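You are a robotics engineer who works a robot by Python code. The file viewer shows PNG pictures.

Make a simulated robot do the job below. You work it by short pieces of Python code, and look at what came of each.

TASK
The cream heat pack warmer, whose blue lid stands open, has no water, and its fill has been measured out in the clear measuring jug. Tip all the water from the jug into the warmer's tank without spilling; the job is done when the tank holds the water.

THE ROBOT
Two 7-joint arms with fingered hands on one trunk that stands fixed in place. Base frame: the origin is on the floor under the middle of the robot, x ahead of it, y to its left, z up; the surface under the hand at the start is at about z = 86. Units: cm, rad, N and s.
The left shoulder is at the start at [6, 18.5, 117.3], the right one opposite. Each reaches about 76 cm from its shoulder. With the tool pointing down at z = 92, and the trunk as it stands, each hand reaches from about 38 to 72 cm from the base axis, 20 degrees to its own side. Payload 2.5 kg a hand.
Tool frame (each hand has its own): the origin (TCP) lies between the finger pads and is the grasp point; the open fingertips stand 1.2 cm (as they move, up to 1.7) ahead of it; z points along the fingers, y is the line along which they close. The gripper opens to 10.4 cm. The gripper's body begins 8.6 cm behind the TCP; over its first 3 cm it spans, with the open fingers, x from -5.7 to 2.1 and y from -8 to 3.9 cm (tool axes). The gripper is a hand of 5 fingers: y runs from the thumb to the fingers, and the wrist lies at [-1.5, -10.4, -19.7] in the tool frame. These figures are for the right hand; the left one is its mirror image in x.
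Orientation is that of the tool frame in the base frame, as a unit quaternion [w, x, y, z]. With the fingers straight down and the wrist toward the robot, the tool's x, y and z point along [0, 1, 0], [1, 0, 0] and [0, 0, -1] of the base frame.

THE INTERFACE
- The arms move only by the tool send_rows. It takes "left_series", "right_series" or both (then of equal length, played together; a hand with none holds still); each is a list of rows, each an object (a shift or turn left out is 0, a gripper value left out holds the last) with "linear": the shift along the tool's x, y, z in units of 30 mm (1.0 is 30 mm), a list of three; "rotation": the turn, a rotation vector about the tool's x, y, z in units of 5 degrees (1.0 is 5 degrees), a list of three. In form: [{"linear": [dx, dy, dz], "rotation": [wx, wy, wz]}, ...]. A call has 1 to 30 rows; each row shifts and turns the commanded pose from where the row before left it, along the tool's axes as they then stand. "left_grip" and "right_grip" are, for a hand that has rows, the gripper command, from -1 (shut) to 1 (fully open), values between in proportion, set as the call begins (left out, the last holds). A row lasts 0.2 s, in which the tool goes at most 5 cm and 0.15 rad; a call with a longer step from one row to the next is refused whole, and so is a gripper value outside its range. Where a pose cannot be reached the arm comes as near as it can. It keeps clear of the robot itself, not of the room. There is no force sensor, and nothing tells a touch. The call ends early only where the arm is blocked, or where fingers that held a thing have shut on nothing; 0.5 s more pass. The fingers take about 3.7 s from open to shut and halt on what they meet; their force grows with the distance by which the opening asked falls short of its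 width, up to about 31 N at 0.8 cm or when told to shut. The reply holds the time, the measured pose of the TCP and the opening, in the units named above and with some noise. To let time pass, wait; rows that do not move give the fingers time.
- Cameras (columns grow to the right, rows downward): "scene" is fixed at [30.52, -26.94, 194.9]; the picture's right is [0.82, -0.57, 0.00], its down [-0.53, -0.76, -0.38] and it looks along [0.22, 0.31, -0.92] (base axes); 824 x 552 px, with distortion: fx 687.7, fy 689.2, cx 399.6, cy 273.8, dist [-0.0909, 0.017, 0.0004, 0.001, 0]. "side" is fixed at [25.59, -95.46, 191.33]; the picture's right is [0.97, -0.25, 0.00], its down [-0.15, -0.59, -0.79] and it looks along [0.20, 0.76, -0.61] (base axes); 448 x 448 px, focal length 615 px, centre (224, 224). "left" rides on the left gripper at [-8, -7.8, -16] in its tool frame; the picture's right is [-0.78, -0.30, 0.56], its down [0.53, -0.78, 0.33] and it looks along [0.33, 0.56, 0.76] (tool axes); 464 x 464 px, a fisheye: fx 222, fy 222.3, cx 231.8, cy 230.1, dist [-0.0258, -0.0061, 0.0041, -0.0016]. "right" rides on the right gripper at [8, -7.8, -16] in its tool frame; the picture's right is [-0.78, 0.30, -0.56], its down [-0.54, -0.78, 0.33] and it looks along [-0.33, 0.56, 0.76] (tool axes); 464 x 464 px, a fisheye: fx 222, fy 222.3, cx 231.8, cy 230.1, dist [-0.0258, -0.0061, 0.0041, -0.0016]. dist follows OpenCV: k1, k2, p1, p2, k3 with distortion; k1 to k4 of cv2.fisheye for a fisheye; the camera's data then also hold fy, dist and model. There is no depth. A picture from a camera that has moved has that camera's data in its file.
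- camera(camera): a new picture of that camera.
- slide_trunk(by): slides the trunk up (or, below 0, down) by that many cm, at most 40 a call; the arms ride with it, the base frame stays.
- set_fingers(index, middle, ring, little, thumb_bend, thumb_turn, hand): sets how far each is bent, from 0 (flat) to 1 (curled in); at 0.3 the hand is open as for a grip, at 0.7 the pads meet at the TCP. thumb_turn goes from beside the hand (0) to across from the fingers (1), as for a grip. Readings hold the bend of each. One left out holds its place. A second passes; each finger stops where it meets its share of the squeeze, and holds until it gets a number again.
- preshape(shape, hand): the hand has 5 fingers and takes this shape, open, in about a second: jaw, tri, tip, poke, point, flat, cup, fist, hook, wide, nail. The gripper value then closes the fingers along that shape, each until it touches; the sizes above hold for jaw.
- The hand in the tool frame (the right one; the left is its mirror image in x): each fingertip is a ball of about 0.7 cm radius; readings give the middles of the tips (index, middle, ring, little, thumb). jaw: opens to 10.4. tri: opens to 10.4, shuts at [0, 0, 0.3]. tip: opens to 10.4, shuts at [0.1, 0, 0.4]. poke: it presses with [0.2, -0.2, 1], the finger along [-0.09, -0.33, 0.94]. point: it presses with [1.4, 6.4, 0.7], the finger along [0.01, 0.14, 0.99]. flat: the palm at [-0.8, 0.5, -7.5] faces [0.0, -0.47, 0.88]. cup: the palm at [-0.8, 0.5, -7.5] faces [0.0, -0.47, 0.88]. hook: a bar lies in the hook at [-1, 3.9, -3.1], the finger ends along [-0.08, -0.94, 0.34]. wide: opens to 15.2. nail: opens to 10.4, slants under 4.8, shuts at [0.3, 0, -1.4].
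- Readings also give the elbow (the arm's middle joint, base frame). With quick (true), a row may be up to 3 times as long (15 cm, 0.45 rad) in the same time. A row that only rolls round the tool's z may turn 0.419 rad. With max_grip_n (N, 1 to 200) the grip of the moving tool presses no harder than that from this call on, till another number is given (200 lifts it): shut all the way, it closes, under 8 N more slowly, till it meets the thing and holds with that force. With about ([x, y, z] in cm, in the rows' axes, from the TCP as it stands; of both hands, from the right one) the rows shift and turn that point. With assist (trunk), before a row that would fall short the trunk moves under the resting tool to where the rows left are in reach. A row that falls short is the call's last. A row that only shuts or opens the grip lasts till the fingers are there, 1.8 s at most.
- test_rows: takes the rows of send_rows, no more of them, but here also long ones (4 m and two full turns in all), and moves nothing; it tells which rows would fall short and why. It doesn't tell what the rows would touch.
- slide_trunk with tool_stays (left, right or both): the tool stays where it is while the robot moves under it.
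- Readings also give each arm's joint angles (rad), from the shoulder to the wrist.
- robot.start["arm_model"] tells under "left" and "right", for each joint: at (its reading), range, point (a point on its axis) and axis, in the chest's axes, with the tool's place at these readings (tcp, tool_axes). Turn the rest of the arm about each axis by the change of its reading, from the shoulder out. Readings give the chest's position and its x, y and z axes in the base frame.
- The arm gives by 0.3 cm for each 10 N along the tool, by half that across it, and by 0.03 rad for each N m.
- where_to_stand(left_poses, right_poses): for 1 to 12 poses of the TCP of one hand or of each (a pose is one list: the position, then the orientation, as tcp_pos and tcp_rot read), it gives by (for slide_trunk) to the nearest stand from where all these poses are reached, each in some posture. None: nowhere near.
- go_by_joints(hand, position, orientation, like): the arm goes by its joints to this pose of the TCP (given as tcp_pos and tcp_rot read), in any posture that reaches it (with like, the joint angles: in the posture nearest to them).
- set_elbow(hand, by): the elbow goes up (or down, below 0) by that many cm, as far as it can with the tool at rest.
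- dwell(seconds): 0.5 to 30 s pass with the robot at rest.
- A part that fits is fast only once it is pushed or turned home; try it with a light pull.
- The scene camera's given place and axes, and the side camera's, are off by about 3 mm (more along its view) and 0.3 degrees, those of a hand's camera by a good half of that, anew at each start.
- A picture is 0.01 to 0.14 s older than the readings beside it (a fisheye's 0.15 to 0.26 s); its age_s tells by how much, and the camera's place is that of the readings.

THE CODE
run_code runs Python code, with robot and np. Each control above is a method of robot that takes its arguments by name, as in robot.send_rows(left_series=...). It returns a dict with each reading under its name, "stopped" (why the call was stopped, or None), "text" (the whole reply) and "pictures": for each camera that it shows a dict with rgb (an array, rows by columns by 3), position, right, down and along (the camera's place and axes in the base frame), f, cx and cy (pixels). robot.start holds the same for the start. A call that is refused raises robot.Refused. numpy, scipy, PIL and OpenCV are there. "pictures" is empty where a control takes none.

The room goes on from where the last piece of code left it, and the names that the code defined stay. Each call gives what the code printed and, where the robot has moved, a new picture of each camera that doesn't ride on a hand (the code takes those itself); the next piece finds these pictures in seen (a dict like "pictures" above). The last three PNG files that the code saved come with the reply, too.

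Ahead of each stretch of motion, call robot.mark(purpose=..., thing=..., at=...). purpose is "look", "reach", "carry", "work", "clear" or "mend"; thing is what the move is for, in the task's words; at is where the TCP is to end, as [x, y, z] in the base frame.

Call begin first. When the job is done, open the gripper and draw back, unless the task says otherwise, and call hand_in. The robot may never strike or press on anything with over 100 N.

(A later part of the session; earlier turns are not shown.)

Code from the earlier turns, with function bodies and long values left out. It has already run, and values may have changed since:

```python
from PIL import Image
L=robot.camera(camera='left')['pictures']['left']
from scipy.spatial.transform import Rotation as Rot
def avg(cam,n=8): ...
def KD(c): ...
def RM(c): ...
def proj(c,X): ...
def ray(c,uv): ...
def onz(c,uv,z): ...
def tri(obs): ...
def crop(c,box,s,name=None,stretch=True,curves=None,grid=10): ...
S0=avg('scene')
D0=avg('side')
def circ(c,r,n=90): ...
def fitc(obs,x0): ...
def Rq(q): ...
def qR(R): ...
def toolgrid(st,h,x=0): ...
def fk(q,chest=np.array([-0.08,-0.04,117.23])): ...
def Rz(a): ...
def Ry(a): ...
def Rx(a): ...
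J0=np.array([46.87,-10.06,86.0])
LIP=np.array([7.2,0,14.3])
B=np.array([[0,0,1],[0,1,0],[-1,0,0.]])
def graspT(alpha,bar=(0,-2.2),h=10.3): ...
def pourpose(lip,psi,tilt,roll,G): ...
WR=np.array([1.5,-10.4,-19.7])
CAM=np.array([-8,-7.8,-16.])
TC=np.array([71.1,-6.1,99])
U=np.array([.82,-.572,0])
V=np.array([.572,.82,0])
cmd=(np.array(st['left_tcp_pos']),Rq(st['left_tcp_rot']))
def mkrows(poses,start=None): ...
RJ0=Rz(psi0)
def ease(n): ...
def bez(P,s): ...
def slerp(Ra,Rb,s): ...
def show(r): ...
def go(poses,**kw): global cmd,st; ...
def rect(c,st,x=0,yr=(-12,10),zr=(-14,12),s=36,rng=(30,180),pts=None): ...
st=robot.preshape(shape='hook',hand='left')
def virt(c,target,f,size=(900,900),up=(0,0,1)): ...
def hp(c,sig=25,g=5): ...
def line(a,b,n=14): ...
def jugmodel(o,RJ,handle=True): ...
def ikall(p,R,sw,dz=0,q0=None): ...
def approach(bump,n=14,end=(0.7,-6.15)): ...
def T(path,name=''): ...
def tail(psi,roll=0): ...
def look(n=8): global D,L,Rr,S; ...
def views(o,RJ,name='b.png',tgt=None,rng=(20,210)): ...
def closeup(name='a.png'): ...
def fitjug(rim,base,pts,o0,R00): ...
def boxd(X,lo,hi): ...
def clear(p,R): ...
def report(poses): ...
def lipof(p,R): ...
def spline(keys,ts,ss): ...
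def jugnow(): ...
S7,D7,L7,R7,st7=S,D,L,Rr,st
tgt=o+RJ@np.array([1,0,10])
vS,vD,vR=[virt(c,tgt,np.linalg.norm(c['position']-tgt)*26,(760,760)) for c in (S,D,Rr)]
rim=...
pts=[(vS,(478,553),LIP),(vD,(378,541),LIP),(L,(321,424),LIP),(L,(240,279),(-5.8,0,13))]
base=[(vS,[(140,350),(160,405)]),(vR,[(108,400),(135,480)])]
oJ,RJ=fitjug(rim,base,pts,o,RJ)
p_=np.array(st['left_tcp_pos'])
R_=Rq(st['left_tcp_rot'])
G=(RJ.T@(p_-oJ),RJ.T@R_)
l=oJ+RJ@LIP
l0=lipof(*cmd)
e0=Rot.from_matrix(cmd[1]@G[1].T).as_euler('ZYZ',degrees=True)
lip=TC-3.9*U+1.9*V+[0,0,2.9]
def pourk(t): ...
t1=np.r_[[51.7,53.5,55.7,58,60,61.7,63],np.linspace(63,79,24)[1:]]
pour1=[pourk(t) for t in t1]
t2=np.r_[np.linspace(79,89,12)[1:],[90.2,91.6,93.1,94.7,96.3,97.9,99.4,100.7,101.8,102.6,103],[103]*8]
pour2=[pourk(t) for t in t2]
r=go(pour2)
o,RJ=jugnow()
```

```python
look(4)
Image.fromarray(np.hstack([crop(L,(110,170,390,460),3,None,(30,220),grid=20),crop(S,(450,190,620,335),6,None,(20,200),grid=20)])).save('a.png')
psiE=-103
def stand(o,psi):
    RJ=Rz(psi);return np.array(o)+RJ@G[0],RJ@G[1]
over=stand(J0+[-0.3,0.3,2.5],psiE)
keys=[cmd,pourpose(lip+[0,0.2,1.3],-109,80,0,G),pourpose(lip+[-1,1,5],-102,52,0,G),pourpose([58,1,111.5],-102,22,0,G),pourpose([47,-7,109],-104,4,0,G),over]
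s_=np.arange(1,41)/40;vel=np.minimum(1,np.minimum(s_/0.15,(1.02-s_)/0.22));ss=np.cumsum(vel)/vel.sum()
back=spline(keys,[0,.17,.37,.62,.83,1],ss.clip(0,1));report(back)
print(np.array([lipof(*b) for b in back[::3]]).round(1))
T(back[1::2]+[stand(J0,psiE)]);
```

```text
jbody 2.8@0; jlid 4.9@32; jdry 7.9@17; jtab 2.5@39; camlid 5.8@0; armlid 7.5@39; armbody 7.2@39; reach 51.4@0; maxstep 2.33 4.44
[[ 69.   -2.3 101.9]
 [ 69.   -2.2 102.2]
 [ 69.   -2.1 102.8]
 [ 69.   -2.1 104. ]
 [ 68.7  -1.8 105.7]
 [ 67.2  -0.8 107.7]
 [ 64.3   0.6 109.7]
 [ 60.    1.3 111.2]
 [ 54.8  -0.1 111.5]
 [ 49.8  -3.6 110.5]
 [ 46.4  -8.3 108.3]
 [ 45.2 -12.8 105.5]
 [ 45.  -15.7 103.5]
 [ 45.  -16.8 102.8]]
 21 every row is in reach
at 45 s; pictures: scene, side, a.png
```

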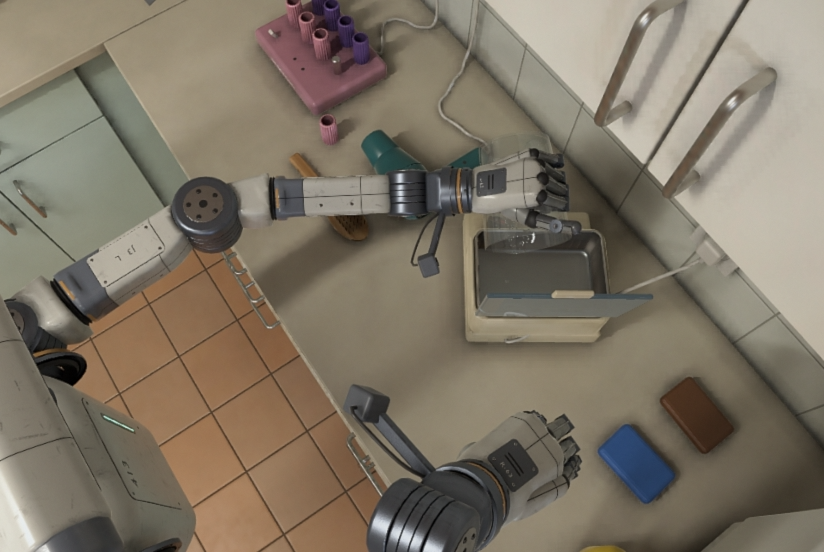

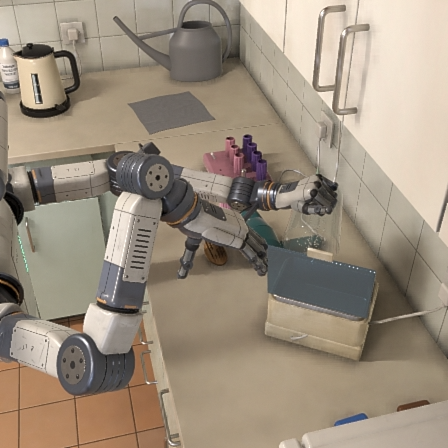

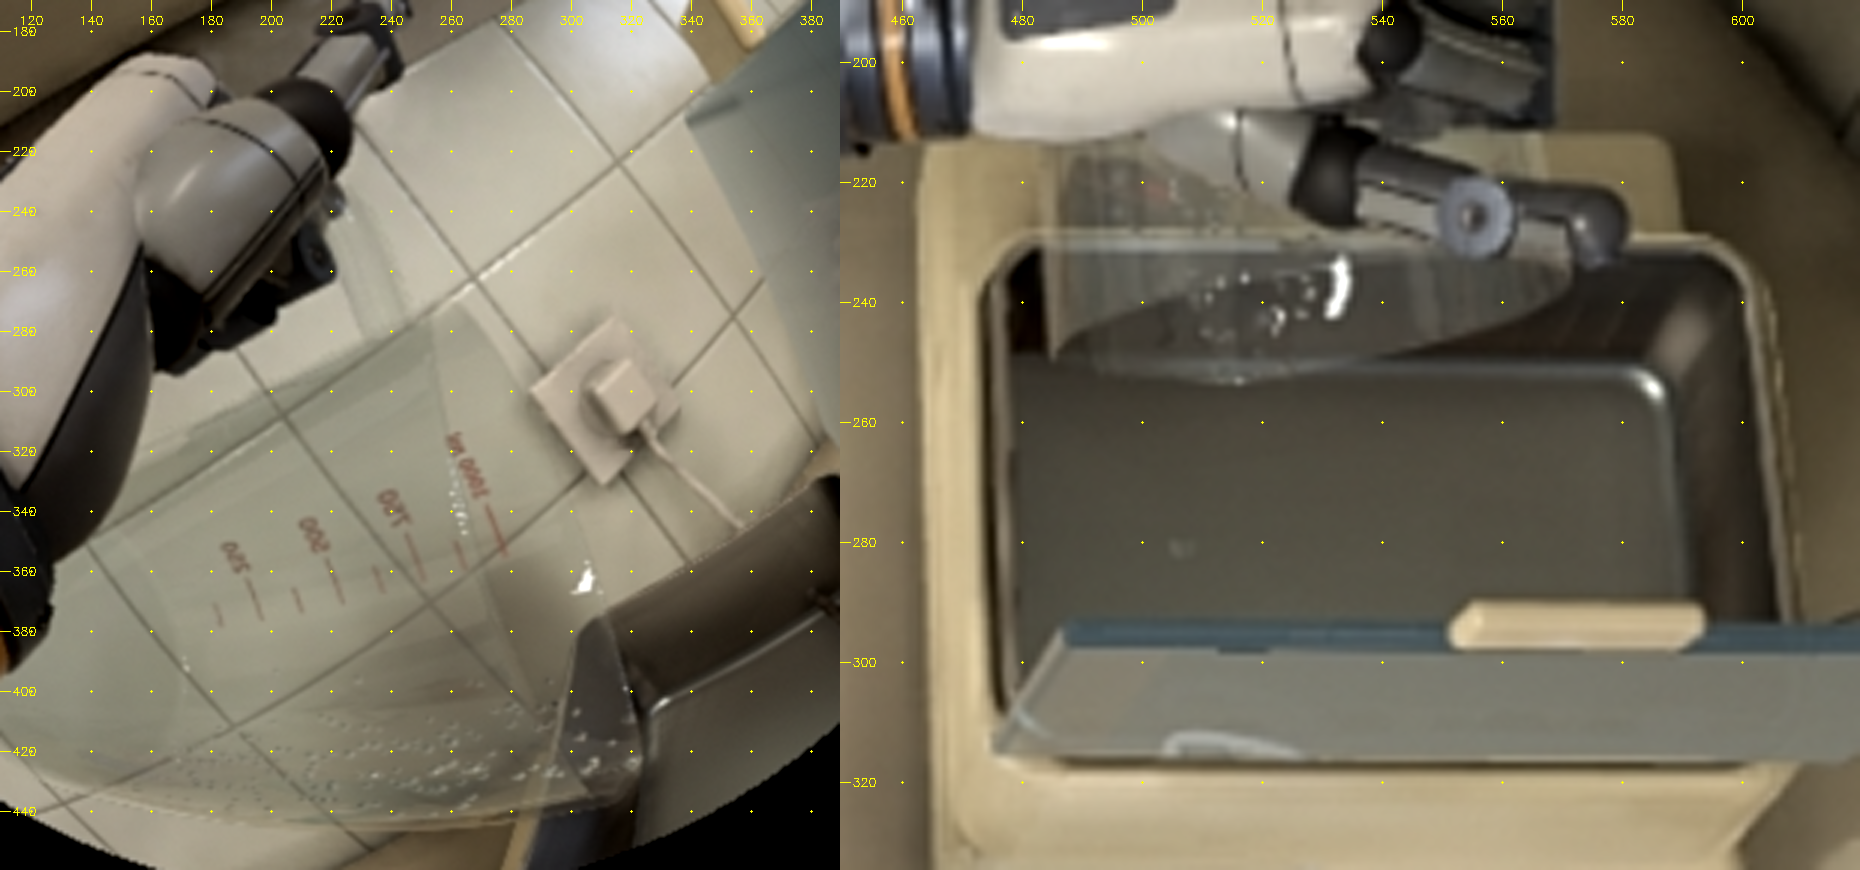

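```python
st=robot.dwell(seconds=2)
look(2)
Image.fromarray(np.hstack([crop(L,(110,170,390,460),3,None,(30,220),grid=20),crop(S,(450,190,620,335),6,None,(20,200),grid=20)])).save('a.png')
s_=np.arange(1,31)/30;vel=np.minimum(1,np.minimum(s_/0.15,(1.02-s_)/0.22));ss=np.cumsum(vel)/vel.sum()
keys[4]=pourpose([46.3,-7,109],-104,4,0,G)
back=spline(keys,[0,.17,.37,.62,.83,1],ss.clip(0,1));report(back)
r=T(back);assert r['text'].startswith('every')
robot.mark(purpose='carry',thing='measuring jug',at=[float(x) for x in stand(J0,psiE)[0]])
r=go(back)
look(12);o,RJ=jugnow();views(o,RJ,tgt=o+RJ@np.array([-1,0,8]),rng=(50,200))
Image.fromarray(np.hstack([crop(S,(375,315,480,440),8,None,(70,170)),crop(D,(170,260,270,385),8,None,(70,200))])).save('c.png')
```

```text
jbody 2.8@0; jlid 5.4@25; jdry 7.9@12; jtab 2.5@29; camlid 5.8@0; armlid 7.5@29; armbody 7.2@29; reach 51.4@0; maxstep 3.19 5.92
 30 every row is in reach
stopped None
t 53.0
left_tcp_pos [53.03, -4.5, 100.25]
left_tcp_rot [0.728, 0.18, 0.614, -0.247]
left_gripper_width 0.0
left_bend [1.0, 1.0, 1.0, 0.98, 0.78, 0.12]
left_fingertips [[-0.77, -0.36, -6.32], [1.0, -0.28, -6.76], [2.69, -0.4, -6.91], [4.42, -0.11, -6.5], [-4.94, 4.78, -4.21]]
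left_joint angles [0.496, 0.169, -1.127, 1.646, 2.018, 1.164, 0.045]
left_elbow [19.18, 21.08, 93.9]
chest position [-0.01, -0.05, 117.24]
err [-0.04 -0.1  -0.21] [-0.08 -0.05  0.05]
at 53 s; pictures: scene, side, a.png, b.png, c.png
```

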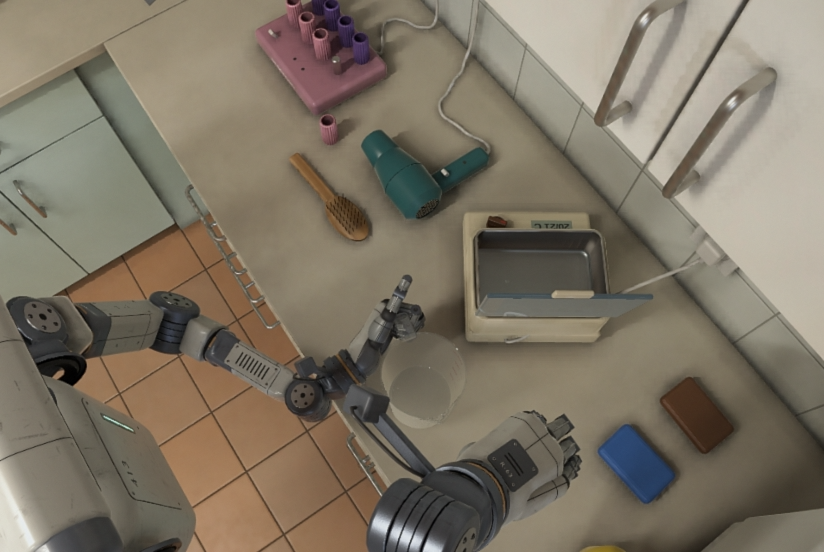

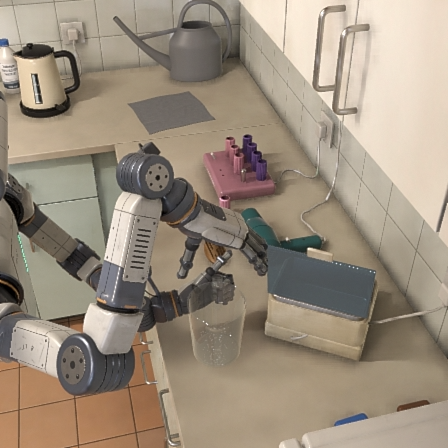

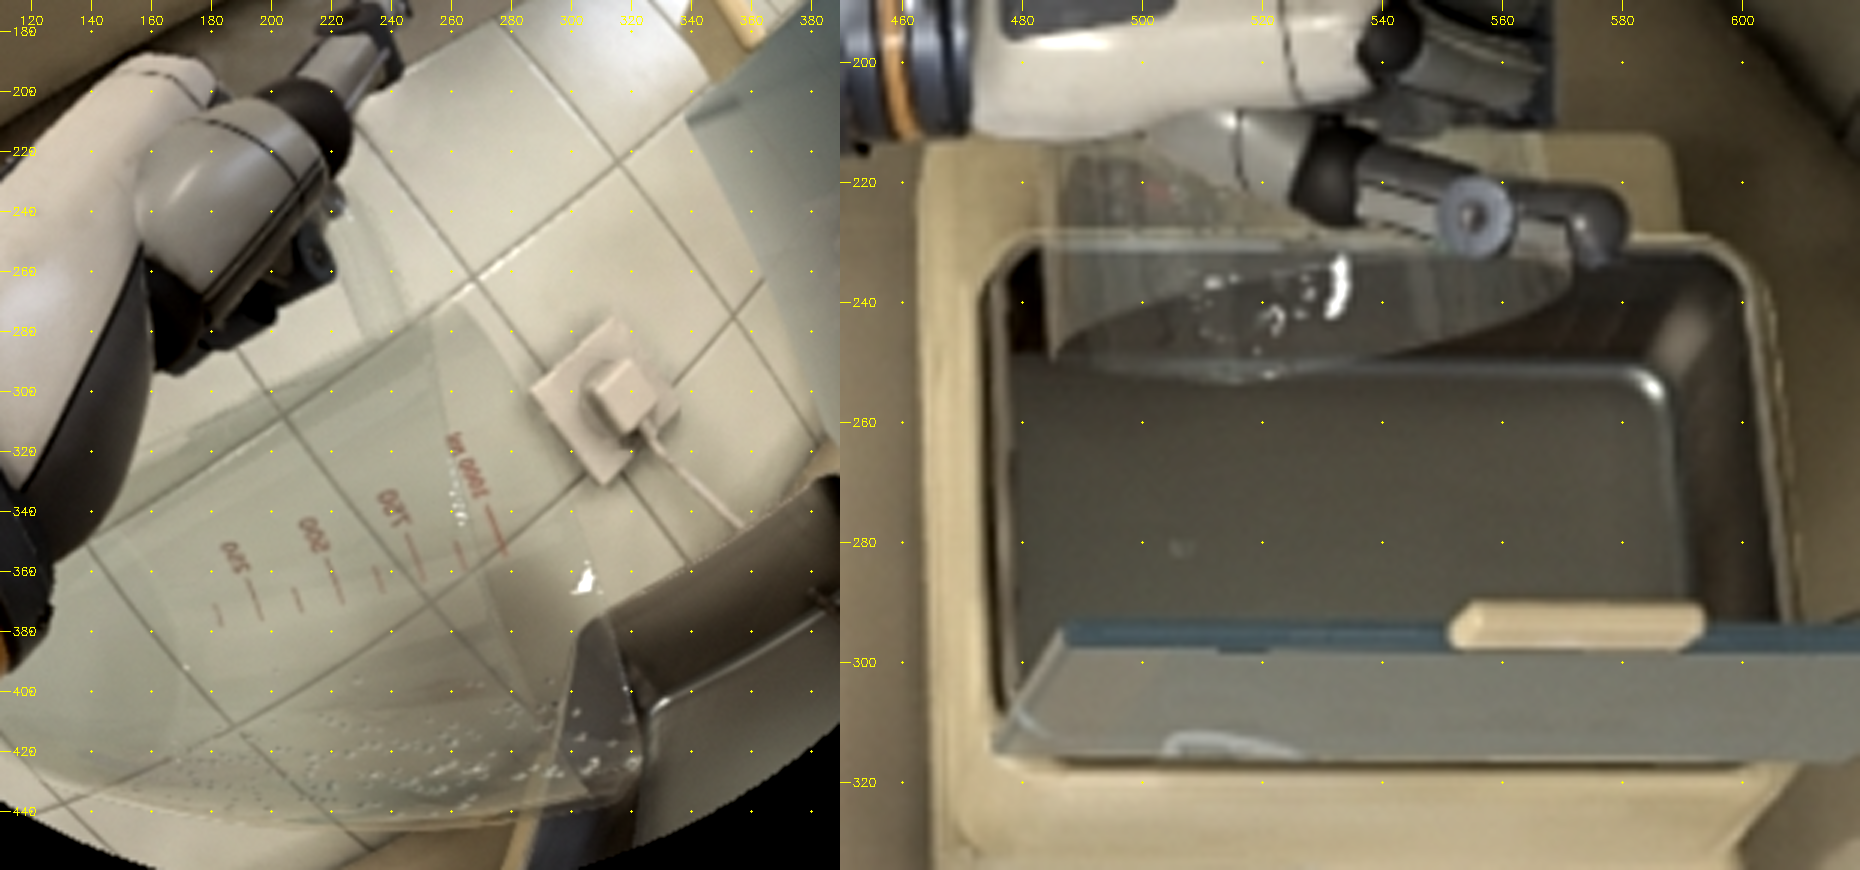

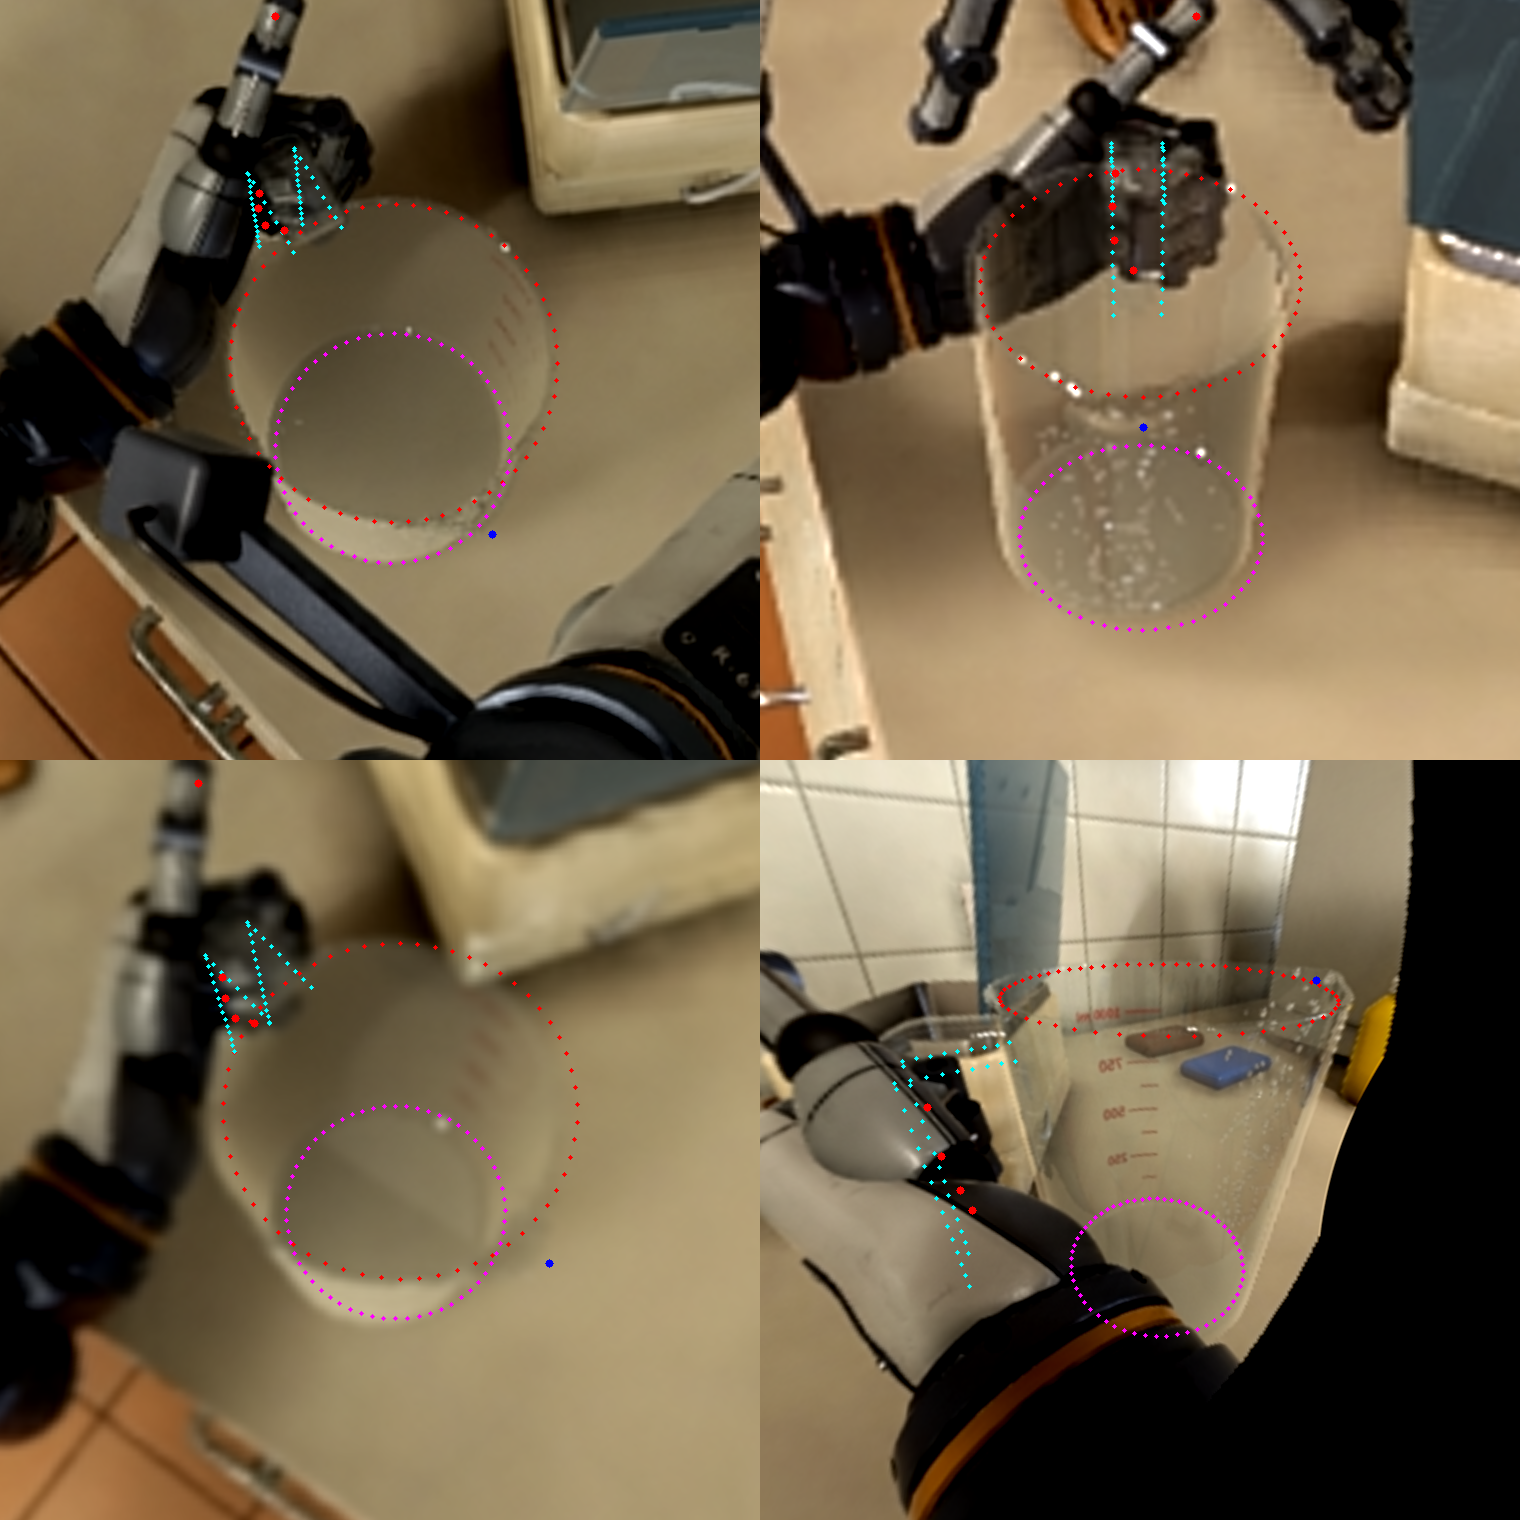

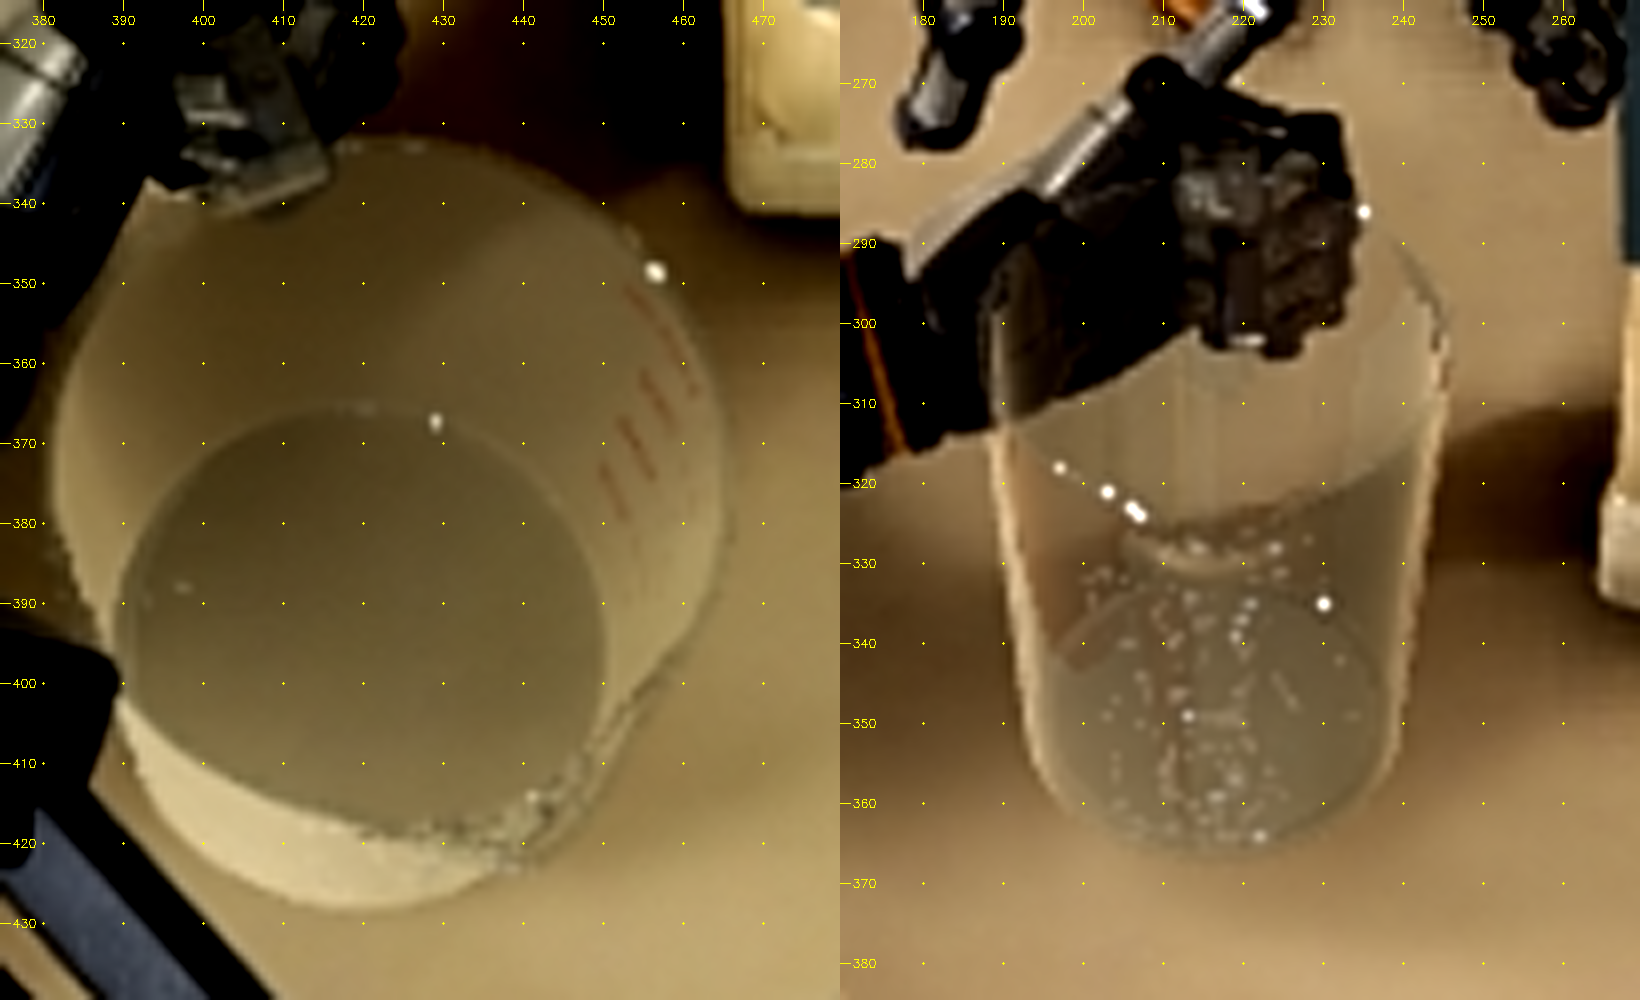

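```python
rim=[(S,[(425,331.5),(440,335.5),(456.5,348.3),(465,374),(461,392),(381.3,372),(385,356),(390,402),(405,413.5)]),
(D,[(235,286),(245,301),(187.5,301),(197,318),(203,321),(233,319),(241,313.5),(193,289)])]
base=[(S,[(420,428.3),(400,422),(392,412),(432,425.5)]),(D,[(216,367),(194,356),(238,355),(204,364.5),(228,364.3)])]
pts=[(S,(443,420.5),LIP),(D,(215,331),LIP),(S,(408.5,339),(-5.8,0,13))]
oJ,RJ=fitjug(rim,base,pts,o,RJ)
# same fit on the start pictures, as the reference for "standing"
rim0=[(S0,[(386.3,378),(390,359),(398,349),(428,338),(445,341),(461,354),(468.7,378),(466,395),(393,401),(404,414),(420,420)]),(D0,[(191,312),(197,300),(207,293.5),(226,291.5),(238,295.5),(248.5,312),(243,325),(202,329.5)])]
base0=[(S0,[(425,430.5),(405,424),(443,424),(398,415)]),(D0,[(220,377),(199,366),(242,364.5),(207,373.5),(233,373.7)])]
oS,RS=fitjug(rim0,base0,[(S0,(452,422),LIP),(D0,(222,341),LIP),(S0,(408.5,346),(-5.8,0,13))],J0,RJ0)
print('axes',RJ[:,2],RS[:,2],'height',oJ[2]-oS[2])
```

```text
res [ 0.17  0.15  0.14  0.02  0.08  0.33  0.24  0.06  0.02  0.08  0.32  0.11  0.12  0.1   0.19  0.18  0.2   0.01  0.08  0.22  0.08  0.02  0.33  0.02  0.08  0.09 -0.49 -0.19
 -0.1   0.37  0.2   0.26 -0.13  0.13  0.01]
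o [46.1  -9.53 88.54] yaw pitch roll [-105.1    0.2   -1. ]
res [ 0.25  0.04  0.03  0.02  0.19  0.18  0.02  0.05  0.21  0.03  0.02  0.18  0.1   0.13  0.08  0.03  0.27  0.17  0.15  0.05  0.08  0.03  0.19  0.1   0.29  0.01  0.15  0.
 -0.46 -0.16 -0.09  0.45  0.14  0.22  0.01  0.06  0.02]
o [ 46.92 -10.02  85.78] yaw pitch roll [-99.2  -0.   -0.1]
axes [ 0.01599223 -0.00760001  0.99984323] [0.00198791 0.00054511 0.99999788] height 2.7612154202623884
at 53 s; pictures: none, as the robot has not moved
```

```python
L8=L
ax=np.cross(RJ[:,2],[0,0,1]);p0,R0_=cmd;d=np.array([0.5,-0.4,-2.8])
poses=[]
for s in ease(7):
    Q=Rot.from_rotvec(ax*s*0.9).as_matrix();poses.append((oJ+Q@(p0-oJ)+d*s,Q@R0_))
p_=np.array(st['left_tcp_pos']);R_=Rq(st['left_tcp_rot']);G=(RJ.T@(p_-oJ),RJ.T@R_)
robot.mark(purpose='carry',thing='measuring jug',at=[float(x) for x in poses[-1][0]])
r=go(poses)
look(8);o,RJ=jugnow();print(o);views(o,RJ,tgt=o+RJ@np.array([-1,0,8]),rng=(50,200))
Image.fromarray(np.hstack([crop(c,(110,200,370,460),3.5,None,(30,220),grid=20) for c in (L8,L)])).save('a.png')
Image.fromarray(rect(S,st,-2.2,yr=(-16,8),zr=(-14,8),rng=(10,170))).save('c.png')
print('bar in tool',[(G[1].T@(np.array([-9.4,0,h])-G[0])).round(2) for h in (3,6,11,13)],G[1])
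```

```text
stopped None
t 54.6
left_tcp_pos [53.43, -4.78, 97.77]
left_tcp_rot [0.73, 0.182, 0.61, -0.248]
left_gripper_width 0.0
left_bend [1.0, 1.0, 1.0, 0.98, 0.78, 0.12]
left_fingertips [[-0.77, -0.36, -6.32], [1.0, -0.28, -6.76], [2.69, -0.4, -6.91], [4.42, -0.11, -6.5], [-4.94, 4.78, -4.21]]
left_joint angles [0.482, 0.147, -1.147, 1.531, 1.941, 1.145, 0.164]
left_elbow [18.98, 20.8, 93.4]
chest position [-0.01, -0.05, 117.24]
err [ 0.03 -0.06  0.04] [0.17 0.41 0.09]
[46.57989343 -9.79331299 86.00537215]
bar in tool [array([ 7.42,  1.05, -7.41]), array([ 4.48,  0.94, -6.82]), array([-0.42,  0.75, -5.82]), array([-2.37,  0.67, -5.43])] [[ 0.10438447 -0.93644527  0.33492407]
 [ 0.17327256  0.34873737  0.92106398]
 [-0.97932656 -0.03811162  0.19866303]]
at 55 s; pictures: scene, side, b.png, a.png, c.png
```

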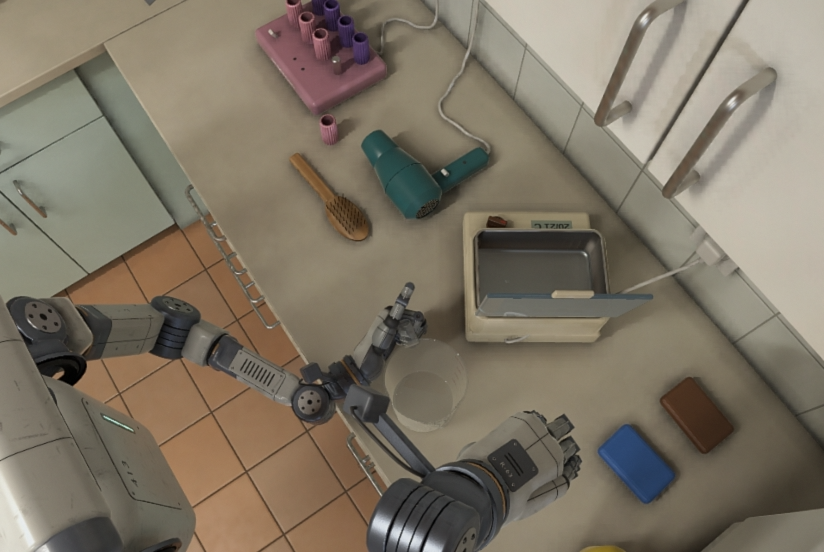

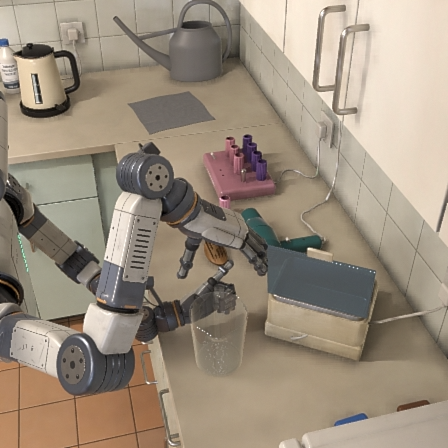

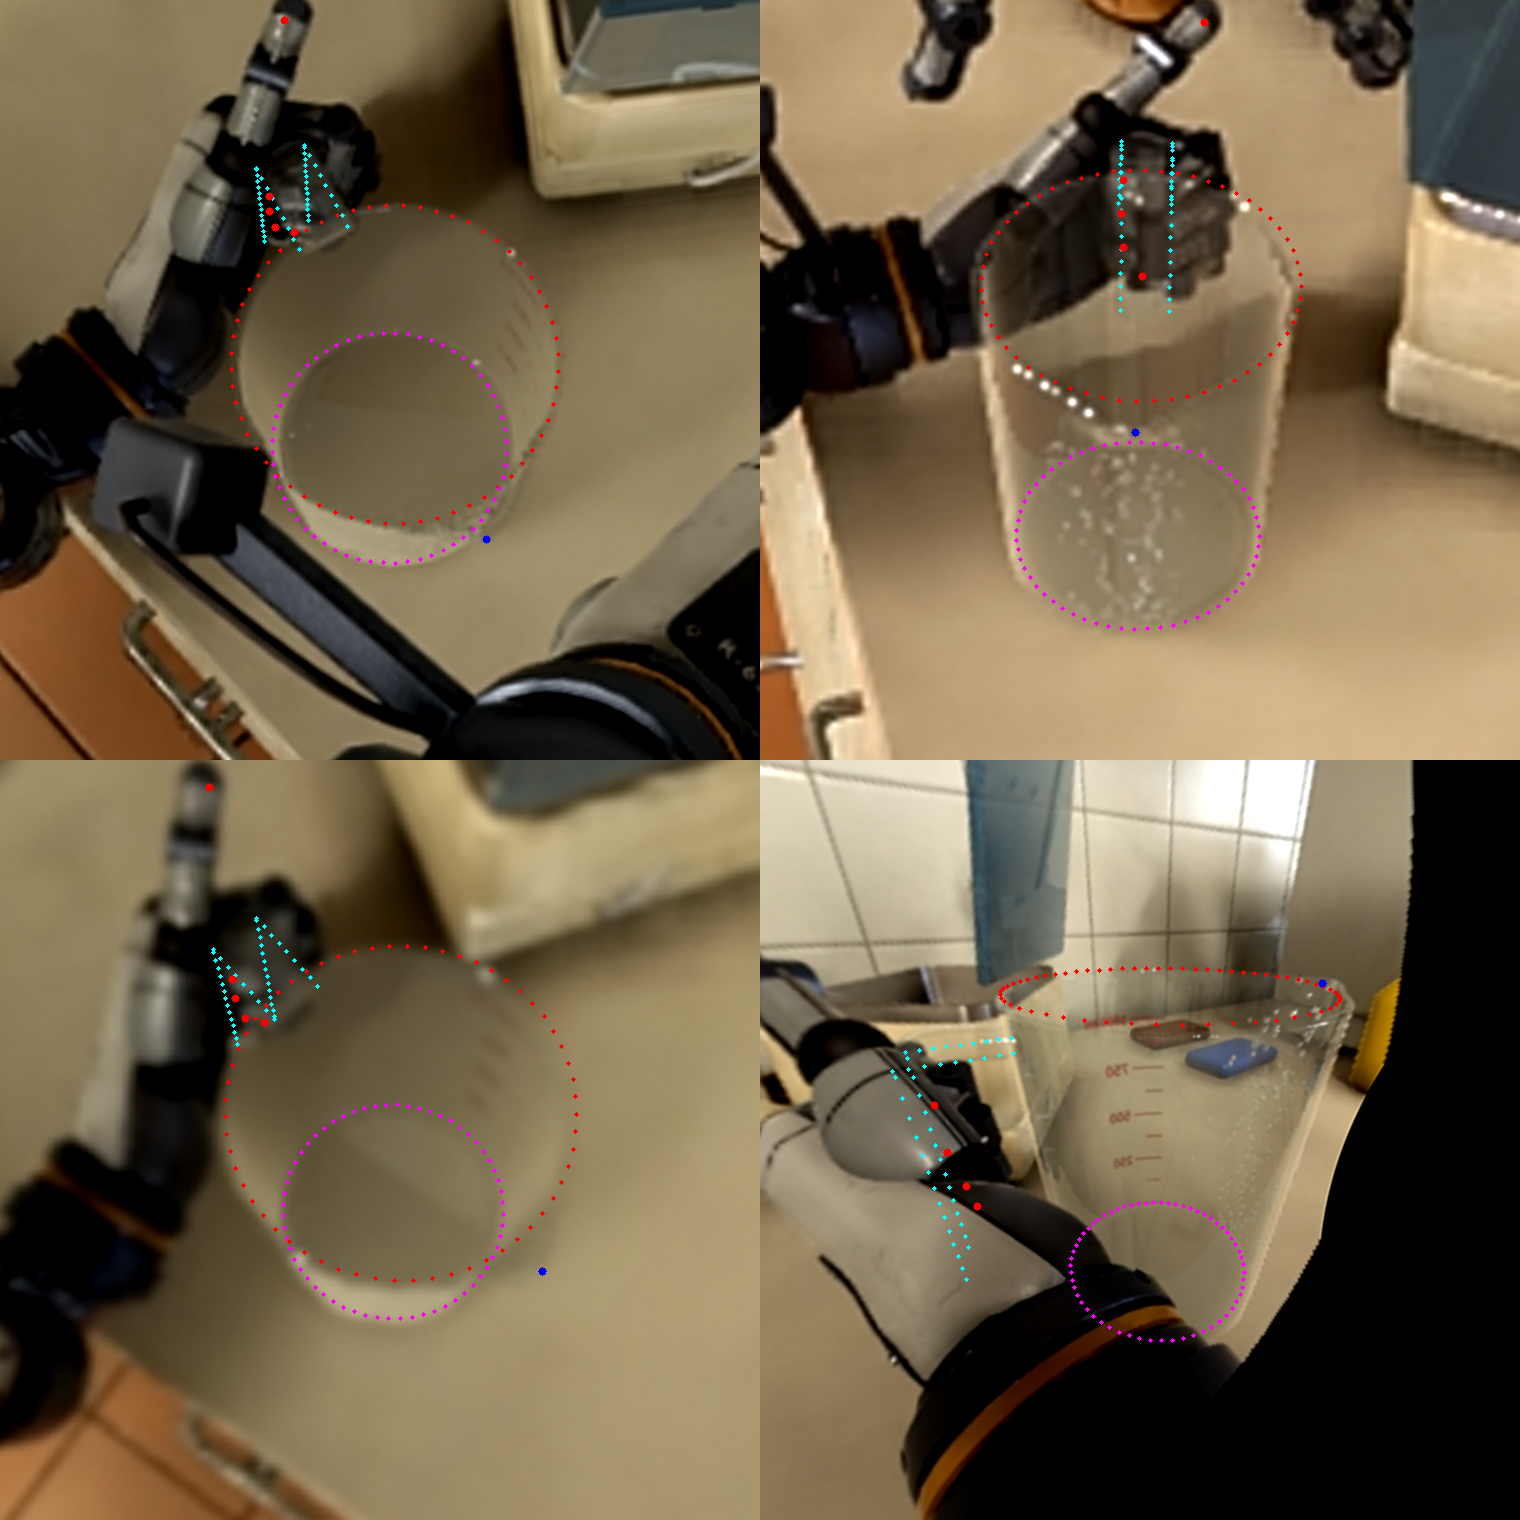

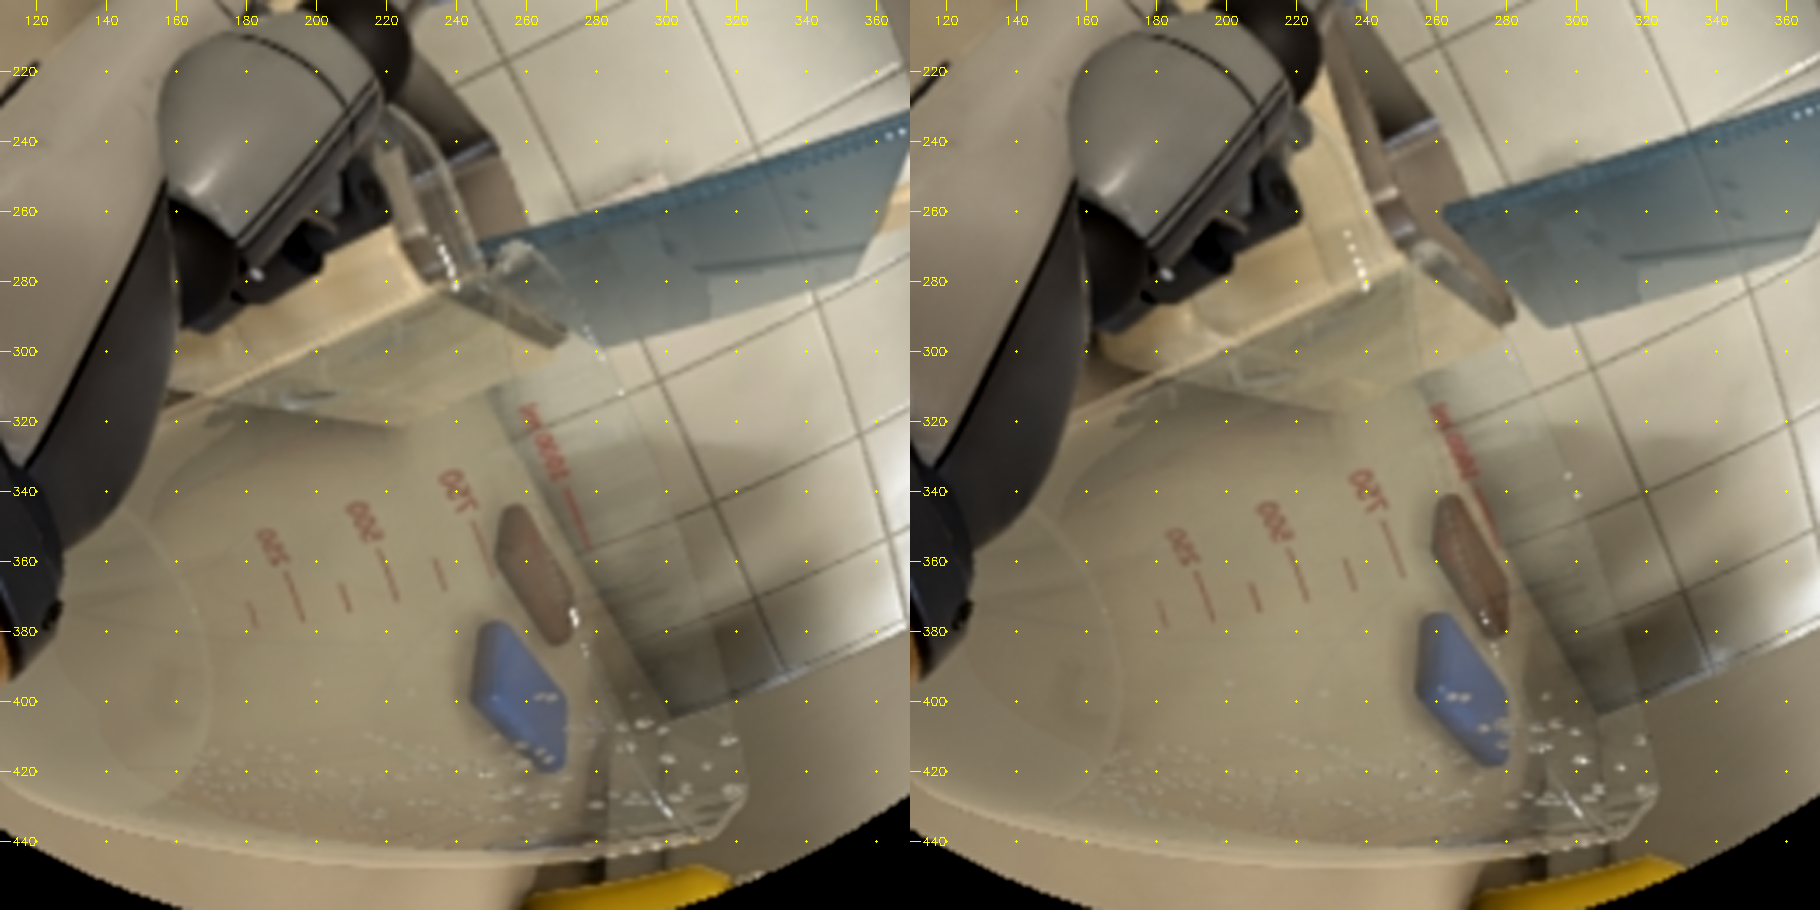

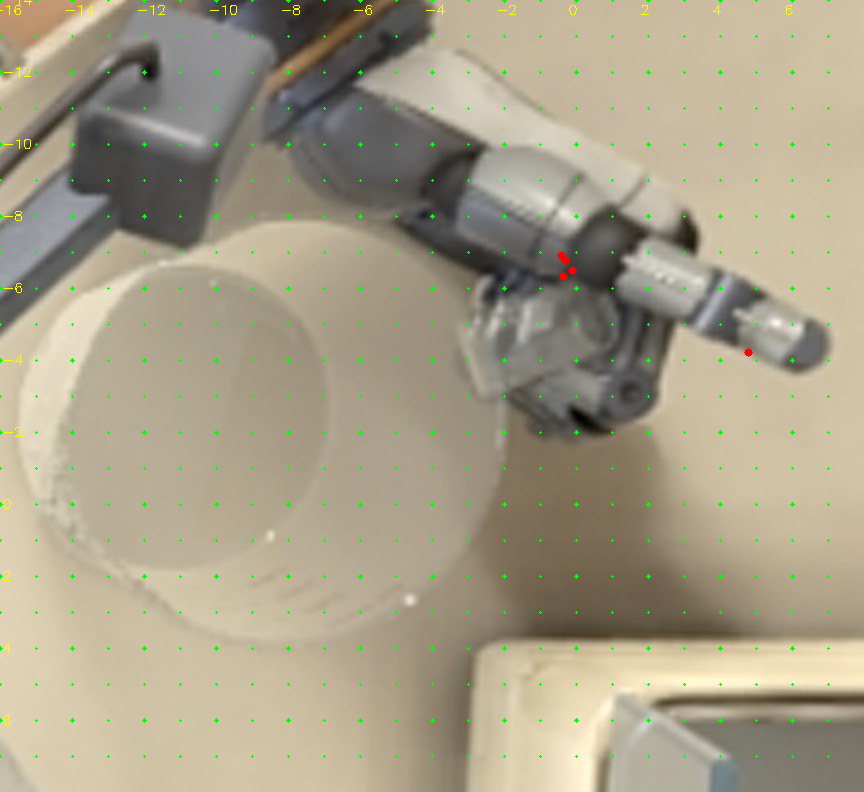

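```python
p0,R0_=cmd
r=go([(p0+[0,0,-0.2],R0_),(p0+[0,0,-0.35],R0_)])
o,RJ=jugnow();print(o)
psiF=Rot.from_matrix(RJ).as_euler('ZYX',degrees=True)[0];oF=np.array([o[0],o[1],86.0]);RF=Rz(psiF)
barW=oF+RF@np.array([-9.4,0,10.4])
p0,R0_=cmd;b0=R0_.T@(barW-p0);print(psiF,b0)
R1=RF@Rz(36)@B;b1=np.array([0,1.25,-5.1])
poses=[]
for s,k in zip([.12,.32,.53,.73,.88,.97,1],[.3,.65,.9,1,1,1,1]):
    R=slerp(R0_,R1,s);poses.append((barW-R@(b0+(b1-b0)*k),R))
report([cmd]+poses)
robot.mark(purpose='clear',thing='measuring jug',at=[float(x) for x in poses[-1][0]])
r=go(poses,left_grip=1)
look(8);views(oF,RF,rng=(30,200))
Image.fromarray(np.hstack([rect(S,st,-2.6,rng=(10,170)),rect(S,st,7,rng=(10,170))])).save('a.png')
```

```text
stopped None
t 55.3
left_tcp_pos [53.37, -4.67, 97.64]
left_tcp_rot [0.73, 0.181, 0.611, -0.249]
left_gripper_width 0.0
left_bend [1.0, 1.0, 1.0, 0.98, 0.78, 0.12]
left_fingertips [[-0.77, -0.36, -6.32], [1.0, -0.28, -6.76], [2.69, -0.4, -6.91], [4.42, -0.11, -6.5], [-5.01, 4.78, -4.31]]
left_joint angles [0.48, 0.147, -1.145, 1.529, 1.943, 1.141, 0.164]
left_elbow [19.45, 20.6, 93.78]
chest position [-0.05, -0.04, 117.25]
err [-0.03  0.05  0.26] [ 0.13  0.45 -0.09]
[46.49326208 -9.70982057 85.90226514]
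-105.37358609985618 [-0.2419865   0.78094312 -6.02940877]
jbody 6.2@0; jlid 6.2@0; jdry 20.2@7; jtab -1.9@7; camlid 22.3@0; armlid 8.0@0; armbody 6.7@0; reach 41.4@0; maxstep 0.95 7.52
stopped None
t 57.1
left_tcp_pos [49.58, -5.82, 96.31]
left_tcp_rot [0.581, 0.404, 0.581, -0.402]
left_gripper_width 4.01
left_bend [0.6, 0.53, 0.58, 0.68, 0.78, 0.13]
left_fingertips [[-0.86, 3.36, -1.68], [1.03, 3.66, -1.02], [2.78, 3.0, -1.57], [4.69, 2.07, -2.97], [-4.89, 4.8, -4.21]]
left_joint angles [0.62, 0.572, -1.244, 1.789, 2.211, 0.552, 0.145]
left_elbow [20.28, 31.61, 98.14]
chest position [-0.02, -0.05, 117.25]
err [-0.03  0.04 -0.09] [0.12 0.09 0.13]
at 57 s; pictures: scene, side, b.png, a.png
```

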